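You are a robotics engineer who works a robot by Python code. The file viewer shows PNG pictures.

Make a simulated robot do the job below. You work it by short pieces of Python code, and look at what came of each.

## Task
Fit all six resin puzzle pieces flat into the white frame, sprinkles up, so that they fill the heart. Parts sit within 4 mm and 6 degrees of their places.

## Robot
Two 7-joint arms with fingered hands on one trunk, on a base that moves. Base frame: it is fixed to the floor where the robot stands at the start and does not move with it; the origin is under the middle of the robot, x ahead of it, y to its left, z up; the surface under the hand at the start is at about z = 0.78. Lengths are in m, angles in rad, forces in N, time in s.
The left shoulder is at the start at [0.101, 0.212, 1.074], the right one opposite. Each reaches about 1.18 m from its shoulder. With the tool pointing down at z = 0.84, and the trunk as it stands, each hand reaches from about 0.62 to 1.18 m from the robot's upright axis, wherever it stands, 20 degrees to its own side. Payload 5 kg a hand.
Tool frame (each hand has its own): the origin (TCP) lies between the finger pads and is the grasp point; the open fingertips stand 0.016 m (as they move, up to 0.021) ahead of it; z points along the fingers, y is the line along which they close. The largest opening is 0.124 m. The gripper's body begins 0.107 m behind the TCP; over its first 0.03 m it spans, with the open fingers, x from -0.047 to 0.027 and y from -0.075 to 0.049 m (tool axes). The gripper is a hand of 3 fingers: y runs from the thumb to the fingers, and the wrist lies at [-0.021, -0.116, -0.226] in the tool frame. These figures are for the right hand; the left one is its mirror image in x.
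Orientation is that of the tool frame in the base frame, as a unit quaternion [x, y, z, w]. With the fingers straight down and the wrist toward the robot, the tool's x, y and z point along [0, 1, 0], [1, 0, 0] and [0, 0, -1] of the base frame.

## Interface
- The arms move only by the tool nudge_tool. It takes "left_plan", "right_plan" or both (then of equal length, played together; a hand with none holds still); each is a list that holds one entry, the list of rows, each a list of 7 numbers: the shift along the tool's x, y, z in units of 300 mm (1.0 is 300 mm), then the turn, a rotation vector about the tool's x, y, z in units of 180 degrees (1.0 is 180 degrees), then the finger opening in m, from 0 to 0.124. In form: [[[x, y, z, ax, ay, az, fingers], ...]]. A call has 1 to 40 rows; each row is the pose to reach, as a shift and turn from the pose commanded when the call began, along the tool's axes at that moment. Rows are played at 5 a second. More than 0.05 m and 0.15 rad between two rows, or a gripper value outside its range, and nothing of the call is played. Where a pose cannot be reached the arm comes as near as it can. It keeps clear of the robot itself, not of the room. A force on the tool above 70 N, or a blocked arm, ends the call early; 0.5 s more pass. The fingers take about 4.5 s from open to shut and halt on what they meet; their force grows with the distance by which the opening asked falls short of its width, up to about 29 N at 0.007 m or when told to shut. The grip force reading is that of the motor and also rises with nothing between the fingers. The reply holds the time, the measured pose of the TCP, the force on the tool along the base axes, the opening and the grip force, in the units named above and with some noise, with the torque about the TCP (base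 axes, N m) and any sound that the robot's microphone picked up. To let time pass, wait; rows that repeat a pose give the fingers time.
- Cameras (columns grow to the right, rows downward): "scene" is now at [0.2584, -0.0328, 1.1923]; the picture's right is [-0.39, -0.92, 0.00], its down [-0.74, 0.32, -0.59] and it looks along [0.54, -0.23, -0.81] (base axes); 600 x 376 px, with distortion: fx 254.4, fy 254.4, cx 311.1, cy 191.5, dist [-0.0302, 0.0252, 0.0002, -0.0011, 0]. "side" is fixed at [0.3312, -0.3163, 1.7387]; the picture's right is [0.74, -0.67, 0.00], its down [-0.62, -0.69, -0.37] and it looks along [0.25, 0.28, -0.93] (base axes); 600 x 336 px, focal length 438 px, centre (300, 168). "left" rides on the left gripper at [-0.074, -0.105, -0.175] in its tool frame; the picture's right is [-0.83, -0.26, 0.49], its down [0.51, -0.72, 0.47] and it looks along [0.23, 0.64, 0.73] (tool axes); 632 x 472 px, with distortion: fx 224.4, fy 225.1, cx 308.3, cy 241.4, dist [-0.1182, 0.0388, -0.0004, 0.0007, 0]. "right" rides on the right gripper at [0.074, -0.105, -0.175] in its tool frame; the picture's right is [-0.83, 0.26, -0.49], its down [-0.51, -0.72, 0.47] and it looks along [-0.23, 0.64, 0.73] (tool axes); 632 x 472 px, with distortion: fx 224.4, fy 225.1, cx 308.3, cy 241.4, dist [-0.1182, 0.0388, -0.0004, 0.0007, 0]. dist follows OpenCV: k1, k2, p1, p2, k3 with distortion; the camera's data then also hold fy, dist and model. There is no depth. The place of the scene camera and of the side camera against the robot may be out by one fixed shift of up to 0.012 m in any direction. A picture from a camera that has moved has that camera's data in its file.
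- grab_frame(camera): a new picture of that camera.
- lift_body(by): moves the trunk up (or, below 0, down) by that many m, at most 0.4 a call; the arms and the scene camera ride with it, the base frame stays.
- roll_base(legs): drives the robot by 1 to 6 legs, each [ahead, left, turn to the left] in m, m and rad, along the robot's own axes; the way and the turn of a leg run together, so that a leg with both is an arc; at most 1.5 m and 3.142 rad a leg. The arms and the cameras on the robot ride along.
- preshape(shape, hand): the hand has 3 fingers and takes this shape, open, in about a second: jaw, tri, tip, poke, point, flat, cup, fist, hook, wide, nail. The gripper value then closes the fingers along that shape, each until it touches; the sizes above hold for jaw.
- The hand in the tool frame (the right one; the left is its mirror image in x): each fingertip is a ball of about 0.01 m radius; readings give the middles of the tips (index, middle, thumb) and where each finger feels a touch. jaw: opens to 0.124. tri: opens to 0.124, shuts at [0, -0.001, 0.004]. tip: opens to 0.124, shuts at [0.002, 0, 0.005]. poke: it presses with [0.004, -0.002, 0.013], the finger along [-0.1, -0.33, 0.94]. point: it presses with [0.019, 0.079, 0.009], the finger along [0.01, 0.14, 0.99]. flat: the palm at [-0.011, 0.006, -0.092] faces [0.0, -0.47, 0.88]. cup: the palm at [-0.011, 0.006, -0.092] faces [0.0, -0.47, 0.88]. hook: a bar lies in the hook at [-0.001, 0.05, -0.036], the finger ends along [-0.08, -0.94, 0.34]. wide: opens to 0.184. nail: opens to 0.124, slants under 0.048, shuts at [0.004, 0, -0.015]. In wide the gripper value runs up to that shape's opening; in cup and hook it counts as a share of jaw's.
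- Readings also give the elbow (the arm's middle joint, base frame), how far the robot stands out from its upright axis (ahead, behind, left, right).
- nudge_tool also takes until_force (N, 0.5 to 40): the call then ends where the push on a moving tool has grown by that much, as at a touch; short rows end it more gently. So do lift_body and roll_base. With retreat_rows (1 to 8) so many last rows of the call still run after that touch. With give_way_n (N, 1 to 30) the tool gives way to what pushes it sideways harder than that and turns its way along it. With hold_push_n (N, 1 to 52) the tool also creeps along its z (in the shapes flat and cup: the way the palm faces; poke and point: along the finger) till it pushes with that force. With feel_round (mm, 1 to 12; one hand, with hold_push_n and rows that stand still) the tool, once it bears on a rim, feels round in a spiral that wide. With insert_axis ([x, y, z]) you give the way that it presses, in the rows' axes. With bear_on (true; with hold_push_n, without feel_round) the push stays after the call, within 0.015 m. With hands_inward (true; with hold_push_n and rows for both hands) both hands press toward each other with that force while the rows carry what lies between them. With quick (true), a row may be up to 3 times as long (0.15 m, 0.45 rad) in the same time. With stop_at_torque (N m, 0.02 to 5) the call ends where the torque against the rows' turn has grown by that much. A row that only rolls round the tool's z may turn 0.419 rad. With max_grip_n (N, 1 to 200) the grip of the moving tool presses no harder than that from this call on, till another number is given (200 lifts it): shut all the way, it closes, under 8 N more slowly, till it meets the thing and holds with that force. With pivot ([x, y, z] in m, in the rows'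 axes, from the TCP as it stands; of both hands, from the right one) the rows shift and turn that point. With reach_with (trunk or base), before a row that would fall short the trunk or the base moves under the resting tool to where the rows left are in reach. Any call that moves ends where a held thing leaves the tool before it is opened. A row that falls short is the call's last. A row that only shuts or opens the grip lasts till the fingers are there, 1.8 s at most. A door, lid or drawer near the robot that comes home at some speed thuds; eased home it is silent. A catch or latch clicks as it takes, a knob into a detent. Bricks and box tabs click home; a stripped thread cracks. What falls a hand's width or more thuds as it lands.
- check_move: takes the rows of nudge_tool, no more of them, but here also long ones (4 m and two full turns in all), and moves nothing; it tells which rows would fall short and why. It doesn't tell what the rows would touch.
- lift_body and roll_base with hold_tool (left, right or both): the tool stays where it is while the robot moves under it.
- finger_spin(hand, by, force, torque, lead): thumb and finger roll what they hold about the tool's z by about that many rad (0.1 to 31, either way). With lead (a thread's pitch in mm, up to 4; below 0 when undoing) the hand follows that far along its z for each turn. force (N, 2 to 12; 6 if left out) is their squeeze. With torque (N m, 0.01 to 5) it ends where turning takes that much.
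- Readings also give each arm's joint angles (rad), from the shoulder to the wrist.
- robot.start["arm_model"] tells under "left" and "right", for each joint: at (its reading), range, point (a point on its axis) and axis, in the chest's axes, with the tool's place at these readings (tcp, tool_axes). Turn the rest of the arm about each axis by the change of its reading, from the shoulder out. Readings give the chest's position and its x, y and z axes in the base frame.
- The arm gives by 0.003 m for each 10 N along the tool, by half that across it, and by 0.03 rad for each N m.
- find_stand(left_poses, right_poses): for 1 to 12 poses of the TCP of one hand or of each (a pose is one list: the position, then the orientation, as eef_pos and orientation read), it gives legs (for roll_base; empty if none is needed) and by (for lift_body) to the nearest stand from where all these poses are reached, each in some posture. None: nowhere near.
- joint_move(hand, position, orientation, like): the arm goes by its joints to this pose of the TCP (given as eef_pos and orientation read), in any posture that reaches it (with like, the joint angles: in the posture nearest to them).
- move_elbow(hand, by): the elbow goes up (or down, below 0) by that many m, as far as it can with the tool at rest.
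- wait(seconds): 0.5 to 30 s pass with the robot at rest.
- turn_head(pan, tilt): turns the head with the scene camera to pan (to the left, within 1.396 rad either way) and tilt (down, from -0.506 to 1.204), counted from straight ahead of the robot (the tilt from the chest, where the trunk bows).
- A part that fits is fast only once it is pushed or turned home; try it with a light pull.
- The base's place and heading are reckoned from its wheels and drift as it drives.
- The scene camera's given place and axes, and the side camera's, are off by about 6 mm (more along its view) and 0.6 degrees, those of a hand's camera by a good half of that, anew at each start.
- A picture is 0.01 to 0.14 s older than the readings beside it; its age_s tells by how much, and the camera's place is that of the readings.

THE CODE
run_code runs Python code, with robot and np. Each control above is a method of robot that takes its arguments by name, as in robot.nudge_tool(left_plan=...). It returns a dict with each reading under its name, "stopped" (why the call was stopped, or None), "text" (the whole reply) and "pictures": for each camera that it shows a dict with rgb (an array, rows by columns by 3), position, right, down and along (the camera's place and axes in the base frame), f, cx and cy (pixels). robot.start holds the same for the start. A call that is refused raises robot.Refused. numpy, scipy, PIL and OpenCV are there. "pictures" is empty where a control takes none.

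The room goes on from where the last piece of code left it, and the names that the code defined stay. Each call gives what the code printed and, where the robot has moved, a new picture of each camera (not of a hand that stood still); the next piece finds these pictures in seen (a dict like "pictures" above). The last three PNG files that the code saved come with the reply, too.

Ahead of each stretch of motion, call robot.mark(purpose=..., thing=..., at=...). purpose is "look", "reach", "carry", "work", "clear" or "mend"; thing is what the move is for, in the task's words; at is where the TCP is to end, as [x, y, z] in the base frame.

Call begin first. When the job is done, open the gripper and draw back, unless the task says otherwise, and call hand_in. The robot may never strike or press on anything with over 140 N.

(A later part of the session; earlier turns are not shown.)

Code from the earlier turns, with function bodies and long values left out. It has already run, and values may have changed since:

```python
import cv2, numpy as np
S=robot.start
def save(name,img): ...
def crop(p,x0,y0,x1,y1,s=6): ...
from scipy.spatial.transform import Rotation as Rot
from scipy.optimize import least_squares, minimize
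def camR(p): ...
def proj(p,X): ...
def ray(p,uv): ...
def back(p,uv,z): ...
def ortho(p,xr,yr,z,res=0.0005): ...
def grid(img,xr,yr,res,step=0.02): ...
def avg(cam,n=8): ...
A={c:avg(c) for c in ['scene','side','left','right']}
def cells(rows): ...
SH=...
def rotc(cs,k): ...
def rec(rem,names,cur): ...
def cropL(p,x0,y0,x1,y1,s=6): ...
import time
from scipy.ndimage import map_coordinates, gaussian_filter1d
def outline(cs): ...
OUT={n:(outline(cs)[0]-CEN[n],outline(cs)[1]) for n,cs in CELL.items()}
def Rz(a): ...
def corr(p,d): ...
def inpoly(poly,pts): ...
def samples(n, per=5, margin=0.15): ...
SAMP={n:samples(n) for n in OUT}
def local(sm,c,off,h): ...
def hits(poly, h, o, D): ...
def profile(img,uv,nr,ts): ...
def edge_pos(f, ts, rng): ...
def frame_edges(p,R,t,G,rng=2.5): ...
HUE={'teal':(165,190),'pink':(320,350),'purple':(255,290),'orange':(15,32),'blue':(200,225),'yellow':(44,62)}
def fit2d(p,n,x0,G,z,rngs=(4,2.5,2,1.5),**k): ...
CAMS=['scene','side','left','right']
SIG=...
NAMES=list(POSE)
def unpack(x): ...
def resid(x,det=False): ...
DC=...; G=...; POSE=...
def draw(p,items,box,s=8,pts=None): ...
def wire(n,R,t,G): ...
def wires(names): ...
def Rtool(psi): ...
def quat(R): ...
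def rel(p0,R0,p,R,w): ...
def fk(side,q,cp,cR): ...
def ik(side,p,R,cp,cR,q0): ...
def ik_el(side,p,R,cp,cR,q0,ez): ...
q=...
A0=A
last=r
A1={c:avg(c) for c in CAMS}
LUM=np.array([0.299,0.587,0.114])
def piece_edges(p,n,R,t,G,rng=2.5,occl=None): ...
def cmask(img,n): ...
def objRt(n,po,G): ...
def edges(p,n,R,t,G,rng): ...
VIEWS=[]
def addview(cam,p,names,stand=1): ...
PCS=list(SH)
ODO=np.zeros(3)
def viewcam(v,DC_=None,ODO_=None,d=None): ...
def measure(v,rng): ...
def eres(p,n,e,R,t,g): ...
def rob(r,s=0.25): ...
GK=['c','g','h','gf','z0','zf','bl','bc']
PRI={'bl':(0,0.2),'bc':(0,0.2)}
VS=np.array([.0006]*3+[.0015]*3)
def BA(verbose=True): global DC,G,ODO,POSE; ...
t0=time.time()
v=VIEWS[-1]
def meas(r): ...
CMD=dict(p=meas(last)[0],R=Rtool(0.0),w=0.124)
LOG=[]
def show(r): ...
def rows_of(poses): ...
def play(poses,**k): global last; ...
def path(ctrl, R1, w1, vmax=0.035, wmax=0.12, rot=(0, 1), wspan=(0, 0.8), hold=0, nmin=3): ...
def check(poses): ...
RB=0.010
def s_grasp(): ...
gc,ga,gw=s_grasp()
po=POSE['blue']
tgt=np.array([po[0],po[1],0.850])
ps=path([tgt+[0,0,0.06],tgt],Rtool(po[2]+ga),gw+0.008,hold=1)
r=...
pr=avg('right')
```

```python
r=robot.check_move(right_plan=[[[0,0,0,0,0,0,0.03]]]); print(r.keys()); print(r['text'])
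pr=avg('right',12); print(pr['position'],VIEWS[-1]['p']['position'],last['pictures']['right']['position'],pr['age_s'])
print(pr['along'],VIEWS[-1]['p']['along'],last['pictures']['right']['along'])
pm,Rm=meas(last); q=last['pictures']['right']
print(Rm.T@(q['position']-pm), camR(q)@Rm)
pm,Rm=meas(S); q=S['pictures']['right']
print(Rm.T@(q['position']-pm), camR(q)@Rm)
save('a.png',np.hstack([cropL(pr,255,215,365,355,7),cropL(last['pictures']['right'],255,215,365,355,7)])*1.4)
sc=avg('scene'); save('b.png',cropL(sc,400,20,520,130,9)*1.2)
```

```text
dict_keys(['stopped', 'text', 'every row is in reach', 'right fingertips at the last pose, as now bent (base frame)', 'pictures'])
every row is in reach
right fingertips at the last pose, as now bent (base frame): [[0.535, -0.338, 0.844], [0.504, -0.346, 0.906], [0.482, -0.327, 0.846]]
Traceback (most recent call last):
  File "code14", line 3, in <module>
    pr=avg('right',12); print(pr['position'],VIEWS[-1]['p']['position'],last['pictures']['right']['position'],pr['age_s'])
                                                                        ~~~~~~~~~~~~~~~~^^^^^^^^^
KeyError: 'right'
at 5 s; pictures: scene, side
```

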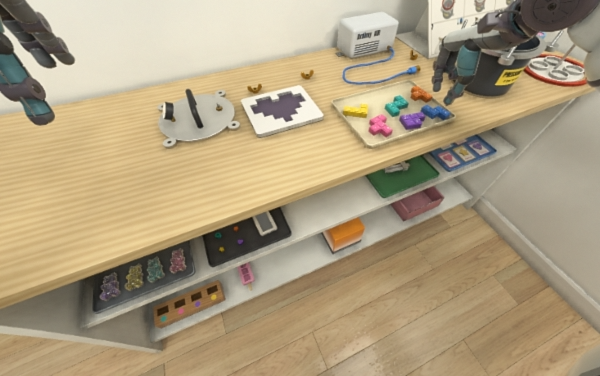

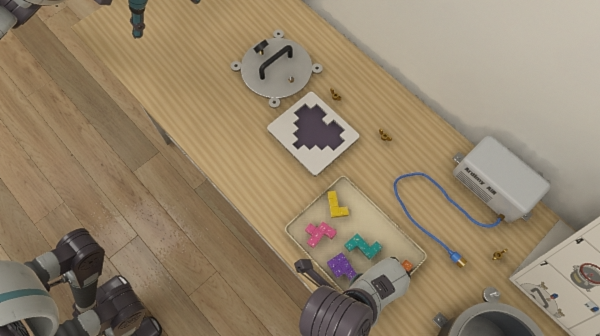

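```python
print(last['text'])
print(pr['position'],VIEWS[-1]['p']['position'],pr['age_s'],pr['along'],VIEWS[-1]['p']['along'])
pm,Rm=meas(last); q=pr
print(Rm.T@(q['position']-pm)); print(camR(q)@Rm)
pm,Rm=meas(S); q=S['pictures']['right']
print(Rm.T@(q['position']-pm)); print(camR(q)@Rm)
save('a.png',cropL(pr,255,215,365,355,8)*1.5)
sc=avg('scene'); save('b.png',cropL(sc,400,20,520,130,9)*1.2)
VIEWS[-1]['p']=pr; VIEWS[-1]['names']=NAMES
def handmask(polys):
    m=np.zeros((472,632),np.uint8)
    for pl in polys: cv2.fillPoly(m,[np.array(pl,np.int32)],1)
    return m>0
pr['mask']=handmask([[(298,272),(310,242),(350,185),(632,150),(632,472),(330,350),(290,342),(281,315),(285,302),(313,298),(315,282),(303,282)]])
for rng in (3,2,1.5):
    for v in VIEWS: measure(v,rng)
    BA(rng==1.5)
v=VIEWS[-1]
save('c.png',draw(viewcam(v),wires(PCS),(85,160,325,345),6,np.vstack([e['uv'] for e in v['obs'].values()])))
```

```text
clock: 5.2
left_eef_pos: [0.5624, 0.355, 1.0007]
left_orientation: [0.707, 0.707, 0.0, 0.001]
left_wrist_force: [0.9, 0.1, -0.9]
left_wrist_torque: [0.01, 0.0, 0.0]
left_width: 0.1237
left_gripper_force: 0.0
left_shape: jaw
left_fingertips: [[-0.0089, 0.0712, 0.0046], [0.0158, 0.0715, 0.0046], [0.0004, -0.072, 0.002]]
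left_joint angles: [1.775, 0.693, -0.644, 2.19, 0.942, -2.011, 0.97]
left_elbow: [0.3454, 0.6939, 0.9398]
right_eef_pos: [0.5105, -0.3332, 0.849]
right_orientation: [0.784, 0.621, 0.002, 0.001]
right_wrist_force: [-0.9, 0.5, 0.2]
right_wrist_torque: [0.02, 0.01, -0.02]
right_width: 0.0333
right_gripper_force: 16.0
right_shape: tip
right_fingertips: [[0.0019, 0.0242, 0.005], [-0.013, -0.0044, -0.0575], [-0.0007, -0.0294, 0.0025]]
right_joint angles: [0.447, 1.288, 0.384, 2.122, 1.021, -1.353, 0.665]
right_elbow: [-0.0066, -0.483, 0.9475]
right joints allow a turn about the tool's z of: [1.047, -3.665]
trunk travel left (down, up): [-0.263, 0.301]
robot x, y, heading: [-0.114, 0.1963, -0.003]
stands out: [0.773, 0.299, 0.594, 0.763]
chest position: [-0.0307, 0.1954, 1.0868]
chest axes: [[0.8013, 0.0002, -0.5983], [-0.0003, 1.0, 0.0], [0.5983, 0.0001, 0.8013]]
head pan, tilt: [-0.403, 0.939]
[ 0.4237 -0.2368  1.023 ] [ 0.4237 -0.2368  1.023 ] 0.049 [ 0.5732 -0.374  -0.7291] [ 0.5732 -0.374  -0.7291]
[ 0.0743 -0.1059 -0.1743]
[[-0.8292  0.261  -0.4943]
 [-0.5075 -0.7221  0.47  ]
 [-0.2342  0.6406  0.7313]]
[ 0.0739 -0.1058 -0.1751]
[[-0.8317  0.263  -0.489 ]
 [-0.5062 -0.7211  0.4731]
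 [-0.2281  0.641   0.7328]]
{'c': '19.86+-0.07', 'g': '0.66+-0.05', 'h': '13.36+-0.16', 'gf': '0.08+-0.07', 'z0': '788.46+-2.52', 'zf': '795.89+-2.51', 'bl': '58.58+-22.22', 'bc': '-159.34+-35.23'} odo [ 0.0027 -0.0026 -0.0008]
right [ 0.0047 -0.0018 -0.0013  0.0056 -0.0011  0.0052] [0.0017 0.0017 0.0021 0.0018 0.0018 0.0022]
teal [ 0.5699 -0.2602] -91.67 [0.002  0.0018 0.0036]
pink [ 0.5191 -0.1754] -79.77 [0.0019 0.0017 0.0037]
purple [ 0.5047 -0.2603] 80.68 [0.0019 0.0018 0.0041]
orange [ 0.5875 -0.3488] 6.71 [0.002  0.002  0.0048]
blue [ 0.5087 -0.3347] 12.39 [0.002  0.0019 0.0043]
yellow [ 0.5896 -0.1556] -34.54 [0.0019 0.0017 0.0047]
frame [0.6787 0.0151] 0.76 [0.0021 0.0018 0.0028]
scene [-0.0433  0.0942 -0.1791 -0.114  -0.1437  0.046 ] {'teal': (36, 0.57), 'pink': (46, 0.16), 'purple': (29, 0.78), 'orange': (43, 0.48), 'blue': (43, 0.51), 'yellow': (52, 0.51), 'frame': (75, 0.1)}
side [-0.0452 -0.0277  0.0358  0.0597  0.1966  0.1083] {'teal': (58, 0.53), 'pink': (63, 0.3), 'purple': (48, 0.27), 'orange': (51, 0.48), 'blue': (49, 0.25), 'yellow': (50, 0.34), 'frame': (70, 0.06)}
left [-0.0692  0.1333  0.1474 -0.3455 -0.3914  0.0398] {'frame': (70, 0.08)}
right [ 0.2084  0.2097  0.4645  0.084   1.0195 -0.0736] {'teal': (49, 0.42), 'purple': (26, 0.46), 'orange': (53, 0.57), 'blue': (43, 0.59), 'yellow': (22, 0.42), 'frame': (15, 0.15)}
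scene [-0.0013 -0.022   0.2028  0.2864  0.4732  0.1224] {'teal': (30, 0.63), 'pink': (34, 0.29), 'purple': (25, 0.78), 'orange': (39, 0.35), 'blue': (40, 0.51), 'yellow': (51, 0.31), 'frame': (70, 0.11)}
left [ 0.1103  0.0738 -0.1401  0.0132  0.6754 -0.0242] {'frame': (100, 0.1)}
right [ 0.0794  0.117  -0.1409 -0.0196  0.5271 -0.1093] {'teal': (56, 0.4), 'pink': (56, 0.48), 'purple': (48, 0.46), 'orange': (47, 0.4), 'blue': (49, 0.5), 'yellow': (45, 0.55), 'frame': (70, 0.09)}
right [-0.0158 -0.427  -0.3617  0.5552 -1.6642  0.7652] {'teal': (62, 0.21), 'pink': (46, 0.42), 'purple': (35, 0.41), 'orange': (26, 0.2), 'blue': (29, 0.23), 'yellow': (41, 0.21), 'frame': (70, 0.12)}
at 5 s; pictures: a.png, b.png, c.png
```

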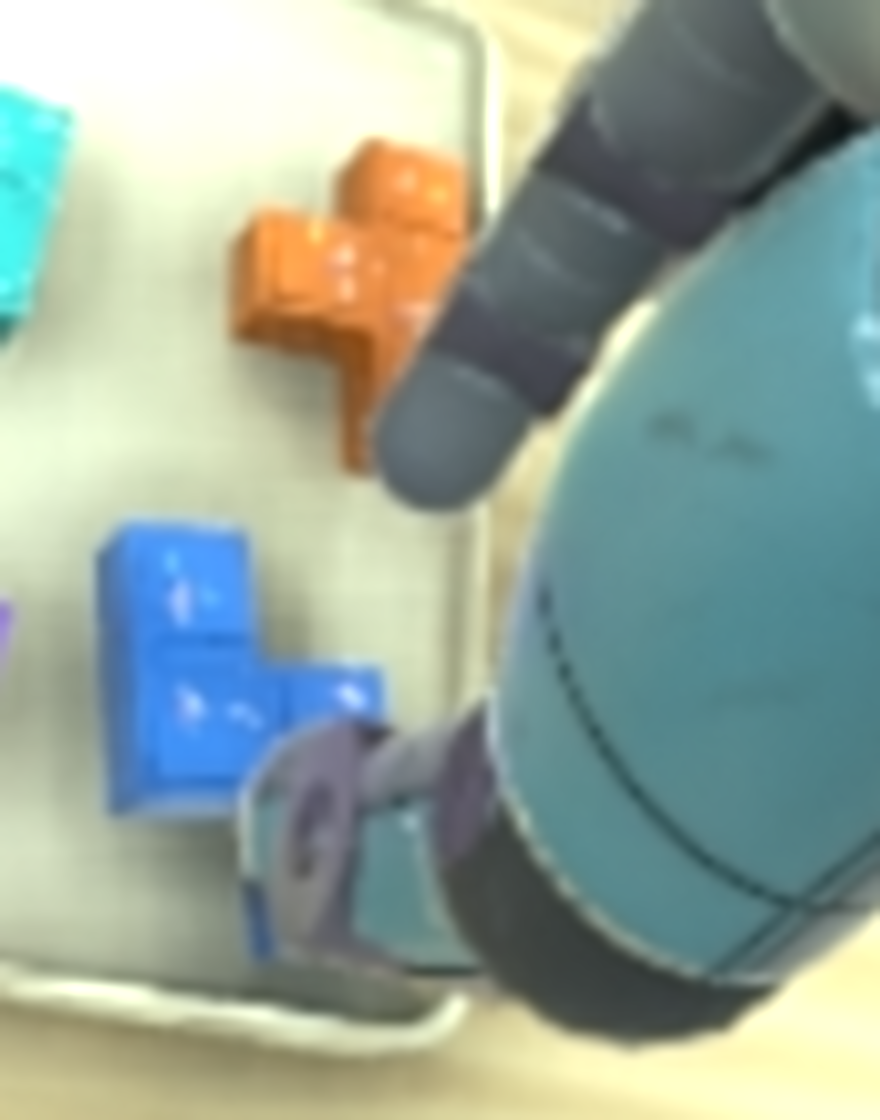

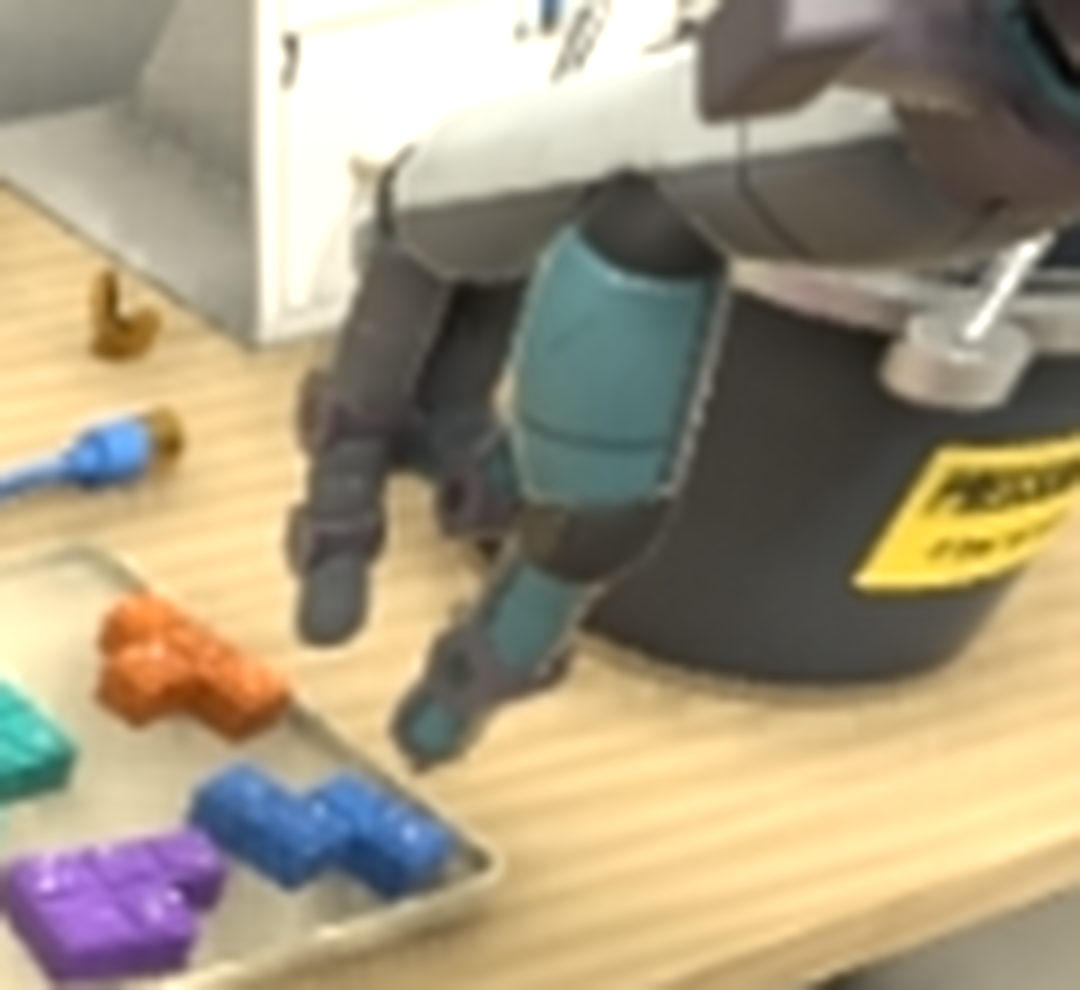

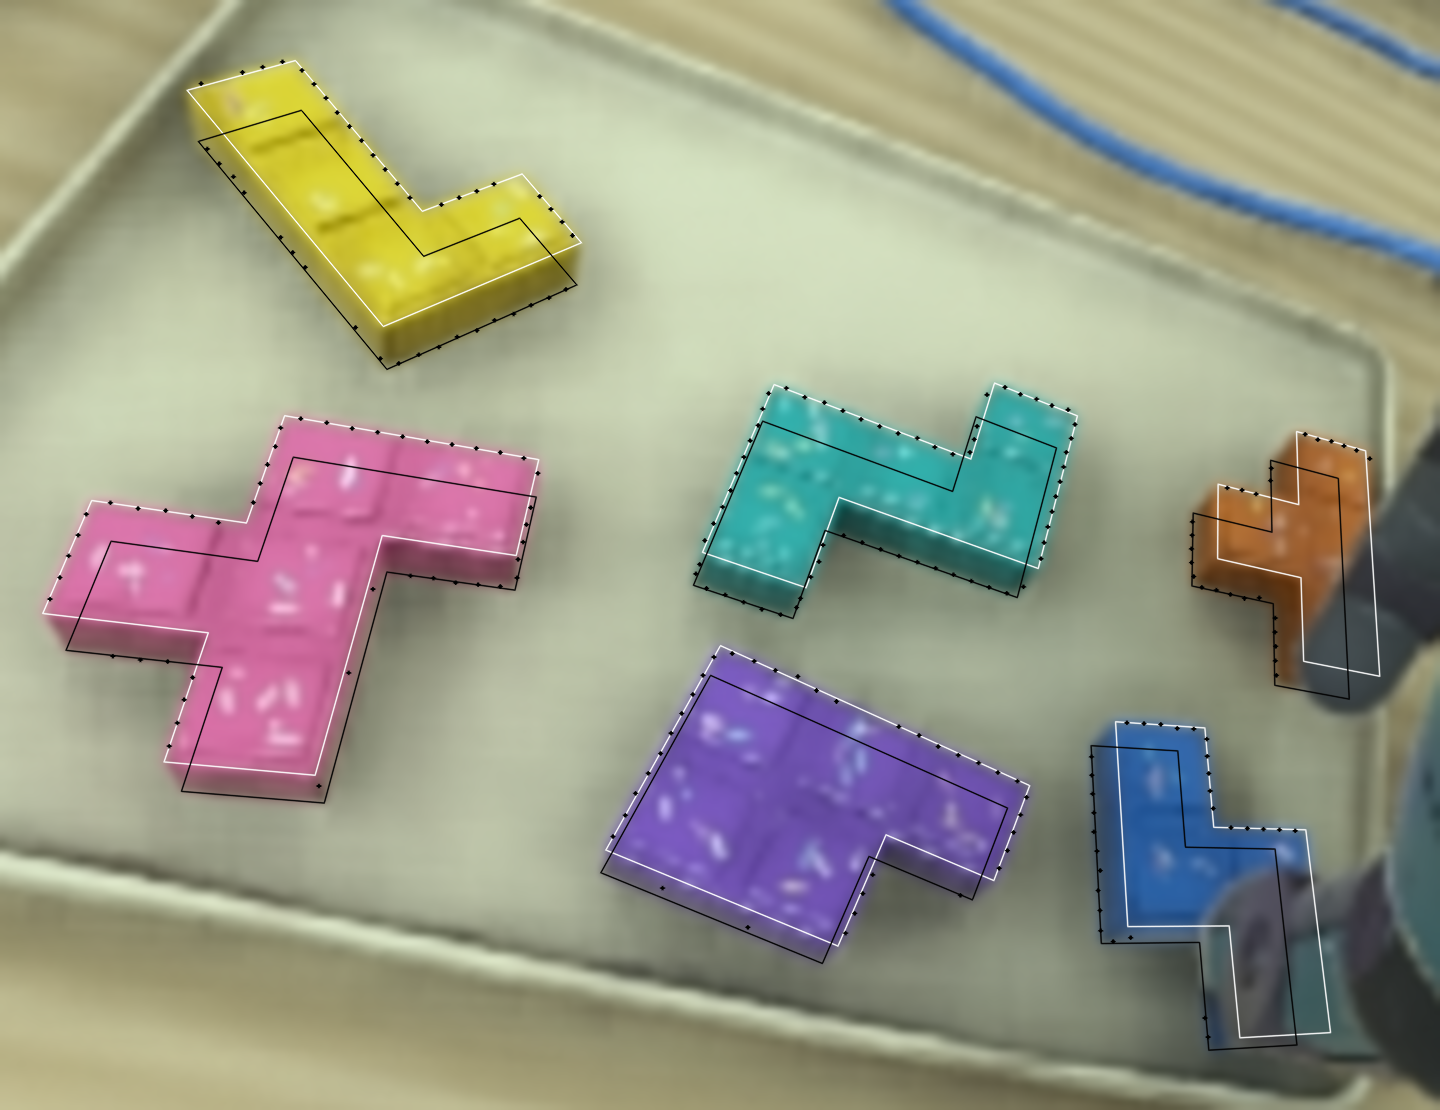

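```python
KEY='right fingertips at the last pose, as now bent (base frame)'
def tipsat(d,rv=(0,0,0)):
    return np.array(robot.check_move(right_plan=[[[*[float(a)/0.3 for a in d],*[float(a)/np.pi for a in rv],float(CMD['w'])]]])[KEY])
def tips_fine(d0=(0,0,0),n=8):
    acc=[]
    for i in range(n):
        db=np.ones(3)*((i+0.5)/n-0.5)*0.001
        acc.append(tipsat(np.array(d0)+CMD['R'].T@db)-db)
    return np.mean(acc,0)
t0=time.time(); T0=tips_fine(); print(T0,time.time()-t0)
cols=[]
for d in ([0.15,0,0],[0,0.15,0],[0,0,-0.15]):
    cols.append((tips_fine(d)-T0).mean(0)/sum(d))
Rc=np.array(cols).T; print(Rc); print(CMD['R'])
print(T0-np.array(last['right_fingertips'])@CMD['R'].T)
p=viewcam(VIEWS[-1]); pm,Rm=meas(last)
def ball(p,c,r,col=(255,0,0)):
    d=c-p['position']; d/=np.linalg.norm(d); a=np.cross(d,[0,0,1.]); a/=np.linalg.norm(a); b=np.cross(d,a); t=np.linspace(0,2*np.pi,40)[:,None]
    return (c+r*(np.cos(t)*a+np.sin(t)*b),col)
q=dict(p); q['rgb']=p['rgb']*1.4
tp=pm+np.array(last['right_fingertips'])@Rm.T; print(tp,proj(p,tp))
save('a.png',draw(q,[ball(p,tp[0],0.0095),ball(p,tp[2],0.0105)],(255,225,345,355),8))
```

```text
[[ 0.5346 -0.3375  0.8441]
 [ 0.5039 -0.3457  0.906 ]
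 [ 0.4824 -0.3274  0.846 ]] 0.35625672340393066
[[ 0.2289  0.9736  0.0008]
 [ 0.9733 -0.2292 -0.0008]
 [-0.0003  0.0011 -1.    ]]
[[ 0.2292  0.9734  0.    ]
 [ 0.9734 -0.2292  0.    ]
 [ 0.      0.     -1.    ]]
[[ 0.5106 -0.3338  0.8491]
 [ 0.5111 -0.3341  0.8485]
 [ 0.5112 -0.3334  0.8485]]
[[ 0.5345 -0.3369  0.8441]
 [ 0.503  -0.3449  0.9065]
 [ 0.4817 -0.3271  0.8464]] [[309.7018 271.0206]
 [356.189  278.9229]
 [298.2124 319.4919]]
at 5 s; pictures: scene, side, a.png
```

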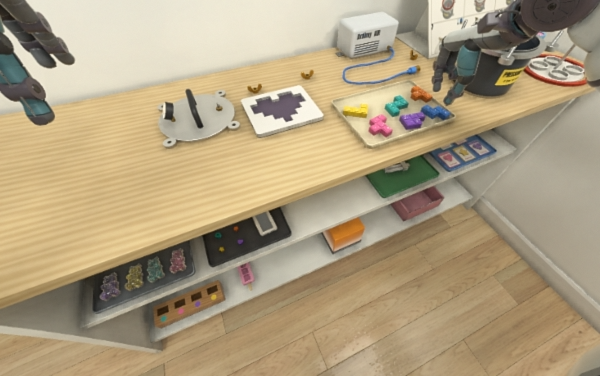

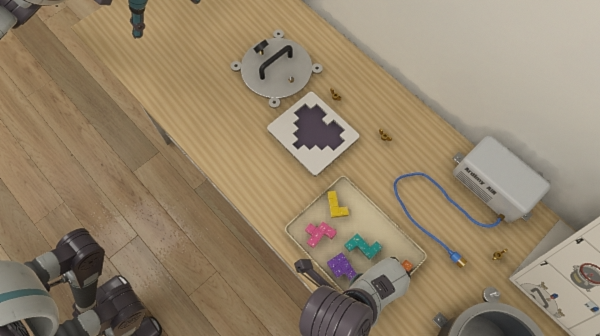

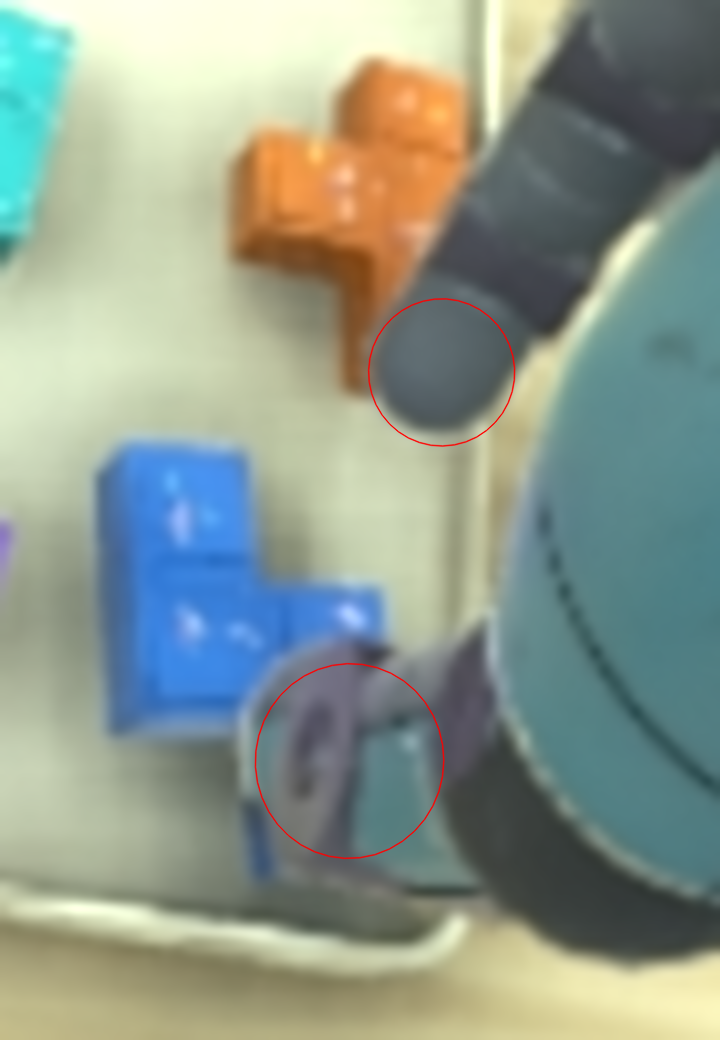

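```python
def sync():
    T0=tips_fine(); cols=[]
    for d in ([0.05,0,0],[0,0.05,0],[0,0,-0.05]): pass
    c=(T0-np.array(last['right_fingertips'])@CMD['R'].T)
    print('cmd shift mm',np.round((c.mean(0)-CMD['p'])*1000,2),'spread',np.round(c.std(0)*1000,2)); CMD['p']=c.mean(0)
u,_,vt=np.linalg.svd(Rc); CMD['R']=u@vt; sync()
# rim: cross-section plot of each view in the x-z plane
ims=[]
for i in (0,1,3,4,6,7):
    p=viewcam(VIEWS[i]); xs=np.arange(0.455,0.49,0.0001); zs=np.arange(0.81,0.78,-0.0001)
    Z,X=np.meshgrid(zs,xs,indexing='ij'); acc=0
    for y in np.linspace(-0.305,-0.285,9):
        uv=proj(p,np.stack([X,0*X+y,Z],-1)).astype(np.float32); acc=acc+cv2.remap(p['rgb'].astype(np.float32),uv[...,0],uv[...,1],cv2.INTER_CUBIC)/9
    ims.append(acc)
    o=[]
    for z in (0.792,0.796,0.800,0.804):
        row=(acc@LUM)[int(round((0.81-z)/0.0001))]; row=row-gaussian_filter1d(row,30); o.append(round(xs[40+row[40:-100].argmax()],4))
    print(VIEWS[i]['cam'],o)
save('a.png',np.vstack([np.hstack(ims[:3]),np.hstack(ims[3:])]))
print(G)
```

```text
cmd shift mm [ 1.78 -1.94 -1.29] spread [0.26 0.29 0.28]
scene [np.float64(0.4731), np.float64(0.4708), np.float64(0.4686), np.float64(0.4665)]
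side [np.float64(0.4716), np.float64(0.4711), np.float64(0.4705), np.float64(0.4699)]
right [np.float64(0.4698), np.float64(0.4702), np.float64(0.4706), np.float64(0.4709)]
scene [np.float64(0.4753), np.float64(0.4716), np.float64(0.4682), np.float64(0.4646)]
right [np.float64(0.4711), np.float64(0.4703), np.float64(0.4695), np.float64(0.4687)]
right [np.float64(0.4715), np.float64(0.4707), np.float64(0.4699), np.float64(0.4691)]
{'c': np.float64(0.019864672881874483), 'g': np.float64(0.0006551876018199227), 'h': np.float64(0.013362200128229328), 'gf': np.float64(7.847163740735948e-05), 'z0': np.float64(0.7884586434211213), 'zf': np.float64(0.7958863986531522), 'bl': np.float64(0.05858081965265591), 'bc': np.float64(-0.1593393213809111)}
at 5 s; pictures: scene, side, a.png
```

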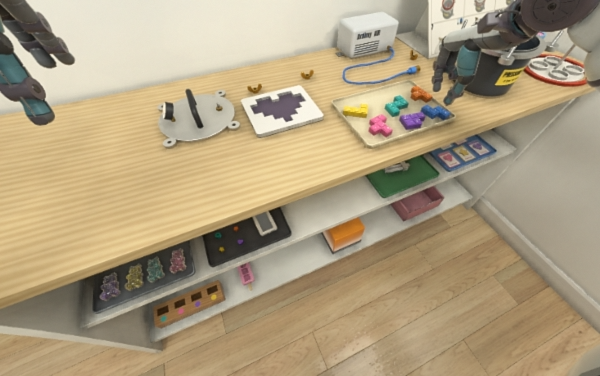

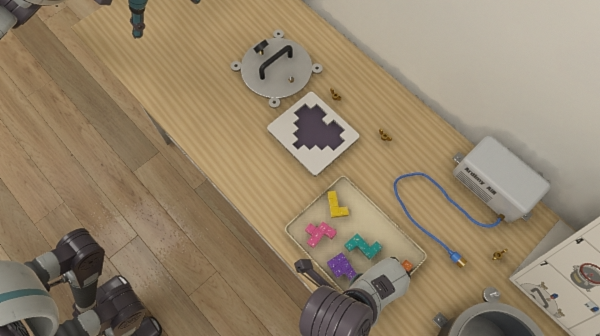

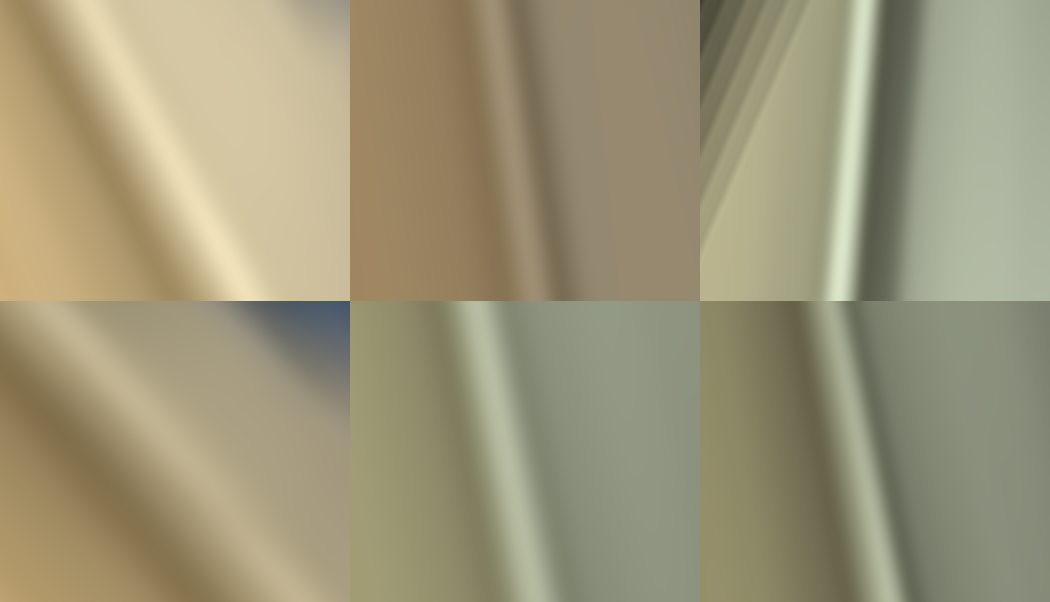

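```python
C2T=[]
def addc2t(r,q):
    pm,Rm=meas(r); C2T.append((Rm.T@(q['position']-pm),camR(q)@Rm))
addc2t(S,S['pictures']['right']); addc2t(last,pr)
def toolcam(p):
    q=dict(p); q['position']=np.mean([c[0] for c in C2T],0); u,_,vt=np.linalg.svd(np.mean([c[1] for c in C2T],0)); q['right'],q['down'],q['along']=u@vt; return q
TIPOBS=[(np.array([0.0019,0.0242,0.005]),np.array([309.3,270.4]))]
def extra(dc,po,g):
    tc=corr(TC,dc['right']); return np.concatenate([(proj(tc,X)-uv)/0.6 for X,uv in TIPOBS])
def BA(verbose=True):
    global DC,POSE,G,ODO,TC
    TC=toolcam(pr)
    nG=len(GK); nN=len(NAMES)
    def unp(x):
        dc={c:x[6*i:6*i+6] for i,c in enumerate(CAMS)}; k=24
        po={n:x[k+3*i:k+3+3*i] for i,n in enumerate(NAMES)}; k+=3*nN
        g=dict(G); g.update(zip(GK,x[k:k+nG])); k+=nG
        return dc,po,g,x[k:k+3],x[k+3:].reshape(-1,6)
    def f(x):
        dc,po,g,od,ds=unp(x); out=[]
        for v,d in zip(VIEWS,ds):
            p=viewcam(v,dc,od,d)
            for n,e in v['obs'].items(): out.append(rob(eres(p,n,e,*objRt(n,po[n],g),g)*e['w']*(1 if n=='frame' or v['cam']=='right' else 0.4)))
            out.append(d/VS/v.get('loose',1))
        return np.concatenate(out+[dc[c]/SIG[c] for c in CAMS]+[od/[.004,.004,.006]]+[[(g[k]-a)/b for k,(a,b) in PRI.items()],extra(dc,po,g)])
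    x=np.concatenate([DC[c] for c in CAMS]+[POSE[n] for n in NAMES]+[[G[k] for k in GK],ODO]+[v['d'] for v in VIEWS])
    s=least_squares(f,x,x_scale='jac',max_nfev=25,ftol=1e-5); DC,POSE,G,ODO,ds=unp(s.x)
    for v,d in zip(VIEWS,ds): v['d']=d
    if verbose:
        sdc,spo,sg,_,_=unp(np.sqrt(np.diag(np.linalg.inv(s.jac.T@s.jac))))
        print({k:'%.2f+-%.2f'%(G[k]*1000,sg[k]*1000) for k in GK},'odo',ODO)
        print('right',DC['right'],sdc['right'])
        for n in NAMES: print(n,POSE[n][:2],round(np.degrees(POSE[n][2]),2),spo[n])
        for v in VIEWS[6:]:
            p=viewcam(v); print(v['cam'],np.round(v['d']*1000,1),{n:(len(e['w']),round(float(np.sqrt(np.mean(eres(p,n,e,*objRt(n,POSE[n],G),G)**2))),2)) for n,e in v['obs'].items()})
for i in (4,5,6): VIEWS[i]['loose']=2.5
BA()
RI,RT=0.0089,0.0114
def grasp_from(th,ix):
    # ball middles in the piece's axes -> TCP offset, heading, width
    th,ix=np.array(th),np.array(ix); d=ix-th; L=np.linalg.norm(d)
    a=np.arctan2(d[1],d[0])-np.arcsin(0.0026/L)
    c=(th+ix)/2-Rz(a)[:2,:2]@np.array([MIDY,0.0006])
    return c,a,L-RI-RT
MIDY=-0.0022
c,g=G['c'],G['g']
gc,ga,gw=grasp_from((-0.5*c+g-RT,-g+RT),(0.5*c-g+RI,g-RI)); print(gc,np.degrees(ga),gw)
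po=POSE['blue']; tgt=np.array([*(po[:2]+Rz(po[2])[:2,:2]@gc),G['z0']+0.014+0.003]); print(tgt)
ps=path([tgt+[0,0,0.025],tgt+[0,0,0.018],tgt],Rtool(po[2]+ga),gw+0.0035,vmax=0.008,rot=(0,0.5),wspan=(0,0.01))
if check(ps): r=play(ps,until_force=3.0)
pr=avg('right'); addc2t(last,pr); addview('right',pr,NAMES)
p=viewcam(VIEWS[-1]); pm,Rm=meas(last); tp=pm+np.array(last['right_fingertips'])@Rm.T
q=dict(p); q['rgb']=p['rgb']*1.4
save('a.png',draw(q,wires(PCS)+[ball(p,tp[0],RI),ball(p,tp[2],RT)],(215,205,365,355),7))
```

```text
{'c': '19.89+-0.08', 'g': '0.62+-0.06', 'h': '13.35+-0.21', 'gf': '0.10+-0.07', 'z0': '787.92+-2.47', 'zf': '795.14+-2.46', 'bl': '73.01+-30.13', 'bc': '-241.60+-43.93'} odo [ 0.0028 -0.0029 -0.0015]
right [ 0.005  -0.0014 -0.001   0.0051 -0.001   0.0056] [0.0007 0.0007 0.0023 0.0018 0.0019 0.0022]
teal [ 0.5698 -0.2611] -91.82 [0.0016 0.0012 0.0038]
pink [ 0.5189 -0.1762] -79.85 [0.0015 0.0011 0.004 ]
purple [ 0.5045 -0.2612] 80.59 [0.0014 0.0012 0.0044]
orange [ 0.5874 -0.3498] 6.86 [0.0016 0.0014 0.0054]
blue [ 0.5084 -0.3356] 12.27 [0.0015 0.0013 0.0046]
yellow [ 0.5896 -0.1563] -34.56 [0.0016 0.0011 0.0052]
frame [0.679  0.0146] 0.72 [0.002  0.0013 0.0028]
right [-0.1  0.5 -0.5  0.5  1.4 -0.1] {'teal': (56, 0.37), 'pink': (56, 0.46), 'purple': (48, 0.43), 'orange': (47, 0.4), 'blue': (49, 0.47), 'yellow': (45, 0.5), 'frame': (70, 0.09)}
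right [ 0.1 -0.3 -0.3  0.4 -1.2  0.5] {'teal': (62, 0.2), 'pink': (46, 0.41), 'purple': (35, 0.41), 'orange': (26, 0.2), 'blue': (29, 0.23), 'yellow': (41, 0.18), 'frame': (70, 0.12)}
[ 0.0004 -0.0004] -29.506765617602216 0.02305375767208056
[ 0.5089 -0.3359  0.8049]
8 rows: every row is in reach
t 7.5 stop stopped in row 7 (right hand): the force on the tool changed by as much as was asked; the commanded pose now lies on the row's line, as far along as the tool got | pos [ 0.508  -0.336   0.8165] cmd [ 0.5089 -0.3359  0.8049] err mm [-0.9 -0.1 11.6] rot [ 0.0019 -0.006  -0.0002]
 F [-0.1, 0.2, 0.6] T [-0.01, -0.01, 0.0] w 0.027 gf 0.1 tips [[0.0014, 0.0227, 0.0051], [-0.013, -0.0044, -0.0575], [0.0, -0.0236, 0.0028]]
 q [0.412, 1.262, 0.358, 2.133, 0.937, -1.339, 0.744] elbow [-0.0119, -0.4756, 0.939] chest [-0.031, 0.1955, 1.0869] {'right_touch': [[0.0067, 0.0254, 0.0168], None, None], "right joints allow a turn about the tool's z of": [1.047, -3.665], 'stopped in row 7 (right hand)': "the force on the tool changed by as much as was asked; the commanded pose now lies on the row's line, as far along as the tool got"}
clock: 7.5
left_eef_pos: [0.5622, 0.3552, 1.0008]
left_orientation: [0.707, 0.707, 0.0, 0.001]
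left_wrist_force: [0.3, 0.9, 0.0]
left_wrist_torque: [-0.03, 0.0, 0.0]
left_width: 0.1237
left_gripper_force: 0.1
left_shape: jaw
left_fingertips: [[-0.0089, 0.0712, 0.0046], [0.0158, 0.0715, 0.0046], [0.0004, -0.072, 0.002]]
left_joint angles: [1.773, 0.693, -0.644, 2.19, 0.942, -2.011, 0.97]
left_elbow: [0.3454, 0.6939, 0.9398]
right_eef_pos: [0.508, -0.336, 0.8165]
right_orientation: [0.805, 0.593, 0.003, 0.001]
right_wrist_force: [-0.1, 0.2, 0.6]
right_wrist_torque: [-0.01, -0.01, 0.0]
right_width: 0.027
right_gripper_force: 0.1
right_shape: tip
right_fingertips: [[0.0014, 0.0227, 0.0051], [-0.013, -0.0044, -0.0575], [0.0, -0.0236, 0.0028]]
right_touch: [[0.0067, 0.0254, 0.0168], -, -]
right_joint angles: [0.412, 1.262, 0.358, 2.133, 0.937, -1.339, 0.744]
right_elbow: [-0.0119, -0.4756, 0.939]
right joints allow a turn about the tool's z of: [1.047, -3.665]
trunk travel left (down, up): [-0.263, 0.3]
robot x, y, heading: [-0.114, 0.1963, -0.003]
stands out: [0.773, 0.299, 0.594, 0.76]
chest position: [-0.031, 0.1955, 1.0869]
chest axes: [[0.8015, 0.0001, -0.598], [-0.0002, 1.0, -0.0001], [0.598, 0.0003, 0.8015]]
head pan, tilt: [-0.403, 0.939]
stopped in row 7 (right hand): the force on the tool changed by as much as was asked; the commanded pose now lies on the row's line, as far along as the tool got
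at 8 s; pictures: scene, right, side, a.png
```

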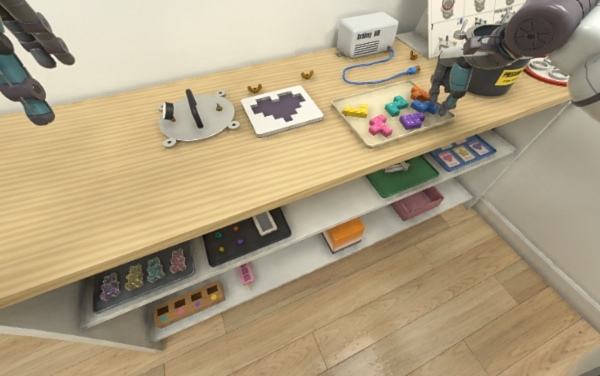

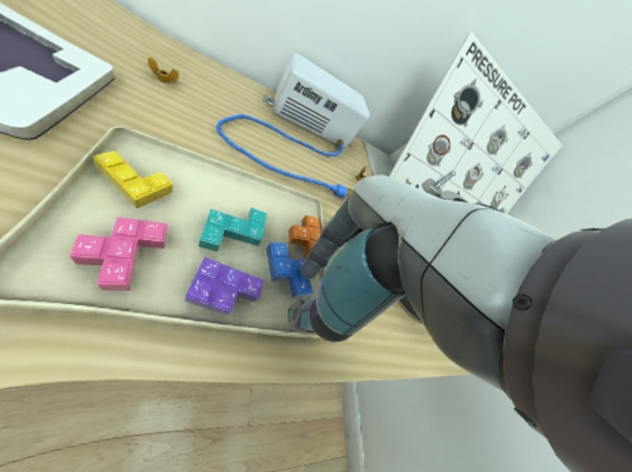

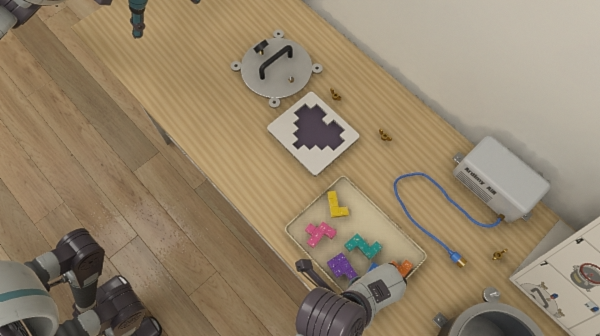

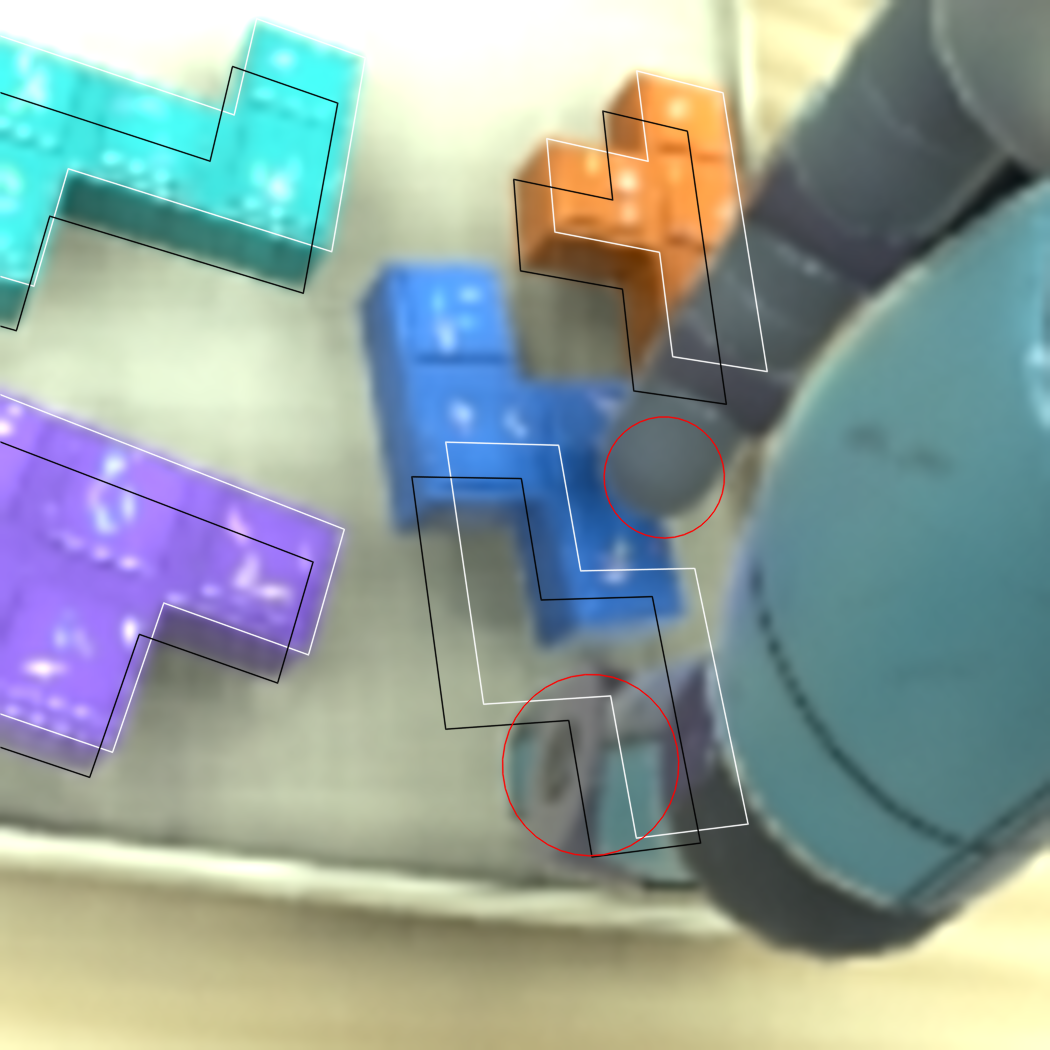

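```python
print(tips_fine(), tp)
sync()
pr=avg('right',12); print(pr['position'],VIEWS[-1]['p']['position'])
HM=[(297,270),(308,242),(350,185),(632,150),(632,472),(330,350),(290,336),(283,315),(287,298),(313,296),(313,282),(303,282)]
pr['mask']=handmask([HM]); v=VIEWS[-1]; v['p']=pr; v['names']=[n for n in NAMES if n!='blue']
for rng in (2.5,1.5):
    measure(v,rng); BA(rng==1.5)
def fit2d(p,n,x0,z,rngs=(4,2.5,2,1.5)):
    x=np.array(x0,float)
    for rng in rngs:
        e=edges(p,n,Rz(x[2]),np.array([x[0],x[1],z]),G,rng)
        if e is None: return None,None,None
        f=lambda x:eres(p,n,e,Rz(x[2]),np.array([x[0],x[1],z]),G)*e['w']
        s=least_squares(f,x,loss='cauchy' if rng<2.2 else 'soft_l1',f_scale=0.25,x_scale=[1e-3,1e-3,0.03]); x=s.x
    return x,e,np.sqrt(np.mean(s.fun**2))
p=viewcam(v)
d=back(p,[[215+385/7-.5,205+265/7-.5]],G['z0']+G['h'])-back(p,[[215+445/7-.5,205+442/7-.5]],G['z0']+G['h']); print(d)
xb,e,rms=fit2d(p,'blue',POSE['blue']+[d[0,0],d[0,1],0],G['z0']); print(xb,np.degrees(xb[2]),len(e['w']),rms)
NOW={n:POSE[n].copy() for n in NAMES}; NOW['blue']=xb
q=dict(p); q['rgb']=p['rgb']*1.4
save('a.png',draw(q,wires(['orange','teal','purple'])+wire('blue',*objRt('blue',xb,G),G),(235,205,345,345),8,e['uv']))
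sc=avg('scene'); save('b.png',cropL(sc,380,40,490,140,9)*1.2)
```

```text
[[ 0.5311 -0.341   0.8115]
 [ 0.501  -0.3472  0.8735]
 [ 0.4857 -0.329   0.8135]] [[ 0.5301 -0.3414  0.8115]
 [ 0.4996 -0.3472  0.8739]
 [ 0.4855 -0.329   0.8136]]
cmd shift mm [-0.06 -0.02 11.38] spread [0.35 0.22 0.24]
[ 0.4287 -0.2334  0.9913] [ 0.4287 -0.2334  0.9913]
{'c': '19.94+-0.07', 'g': '0.60+-0.05', 'h': '13.42+-0.16', 'gf': '0.14+-0.07', 'z0': '786.60+-2.24', 'zf': '793.85+-2.24', 'bl': '97.88+-27.53', 'bc': '-240.34+-40.15'} odo [ 0.0032 -0.0032 -0.0016]
right [ 0.0052 -0.001  -0.0004  0.0053 -0.0015  0.0058] [0.0007 0.0007 0.0022 0.0016 0.0017 0.0021]
teal [ 0.5705 -0.2616] -91.72 [0.0014 0.0012 0.0034]
pink [ 0.5196 -0.1765] -79.88 [0.0013 0.0011 0.0035]
purple [ 0.5051 -0.2616] 80.68 [0.0013 0.0012 0.0039]
orange [ 0.5882 -0.3504] 6.78 [0.0015 0.0013 0.005 ]
blue [ 0.509  -0.3362] 12.24 [0.0013 0.0013 0.0046]
yellow [ 0.5903 -0.1566] -34.62 [0.0015 0.0011 0.0044]
frame [0.68   0.0147] 0.71 [0.0018 0.0013 0.0027]
right [-0.   0.3 -0.5  0.4  1.9 -0.1] {'teal': (56, 0.38), 'pink': (56, 0.46), 'purple': (48, 0.44), 'orange': (47, 0.4), 'blue': (49, 0.49), 'yellow': (45, 0.53), 'frame': (70, 0.09)}
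right [-0.1 -0.5  0.   0.2 -0.8  0.5] {'teal': (62, 0.2), 'pink': (46, 0.43), 'purple': (35, 0.41), 'orange': (26, 0.19), 'blue': (29, 0.23), 'yellow': (41, 0.19), 'frame': (70, 0.12)}
right [ 0.3  0.3 -0.4  0.5 -0.7  0.2] {'teal': (59, 0.2), 'pink': (41, 0.31), 'purple': (33, 0.28), 'orange': (25, 0.24), 'yellow': (33, 0.17), 'frame': (37, 0.12)}
[[0.0271 0.012  0.    ]]
[ 0.5379 -0.3256  0.2569] 14.721208632288606 36 0.24949220656961824
at 8 s; pictures: scene, side, a.png, b.png
```

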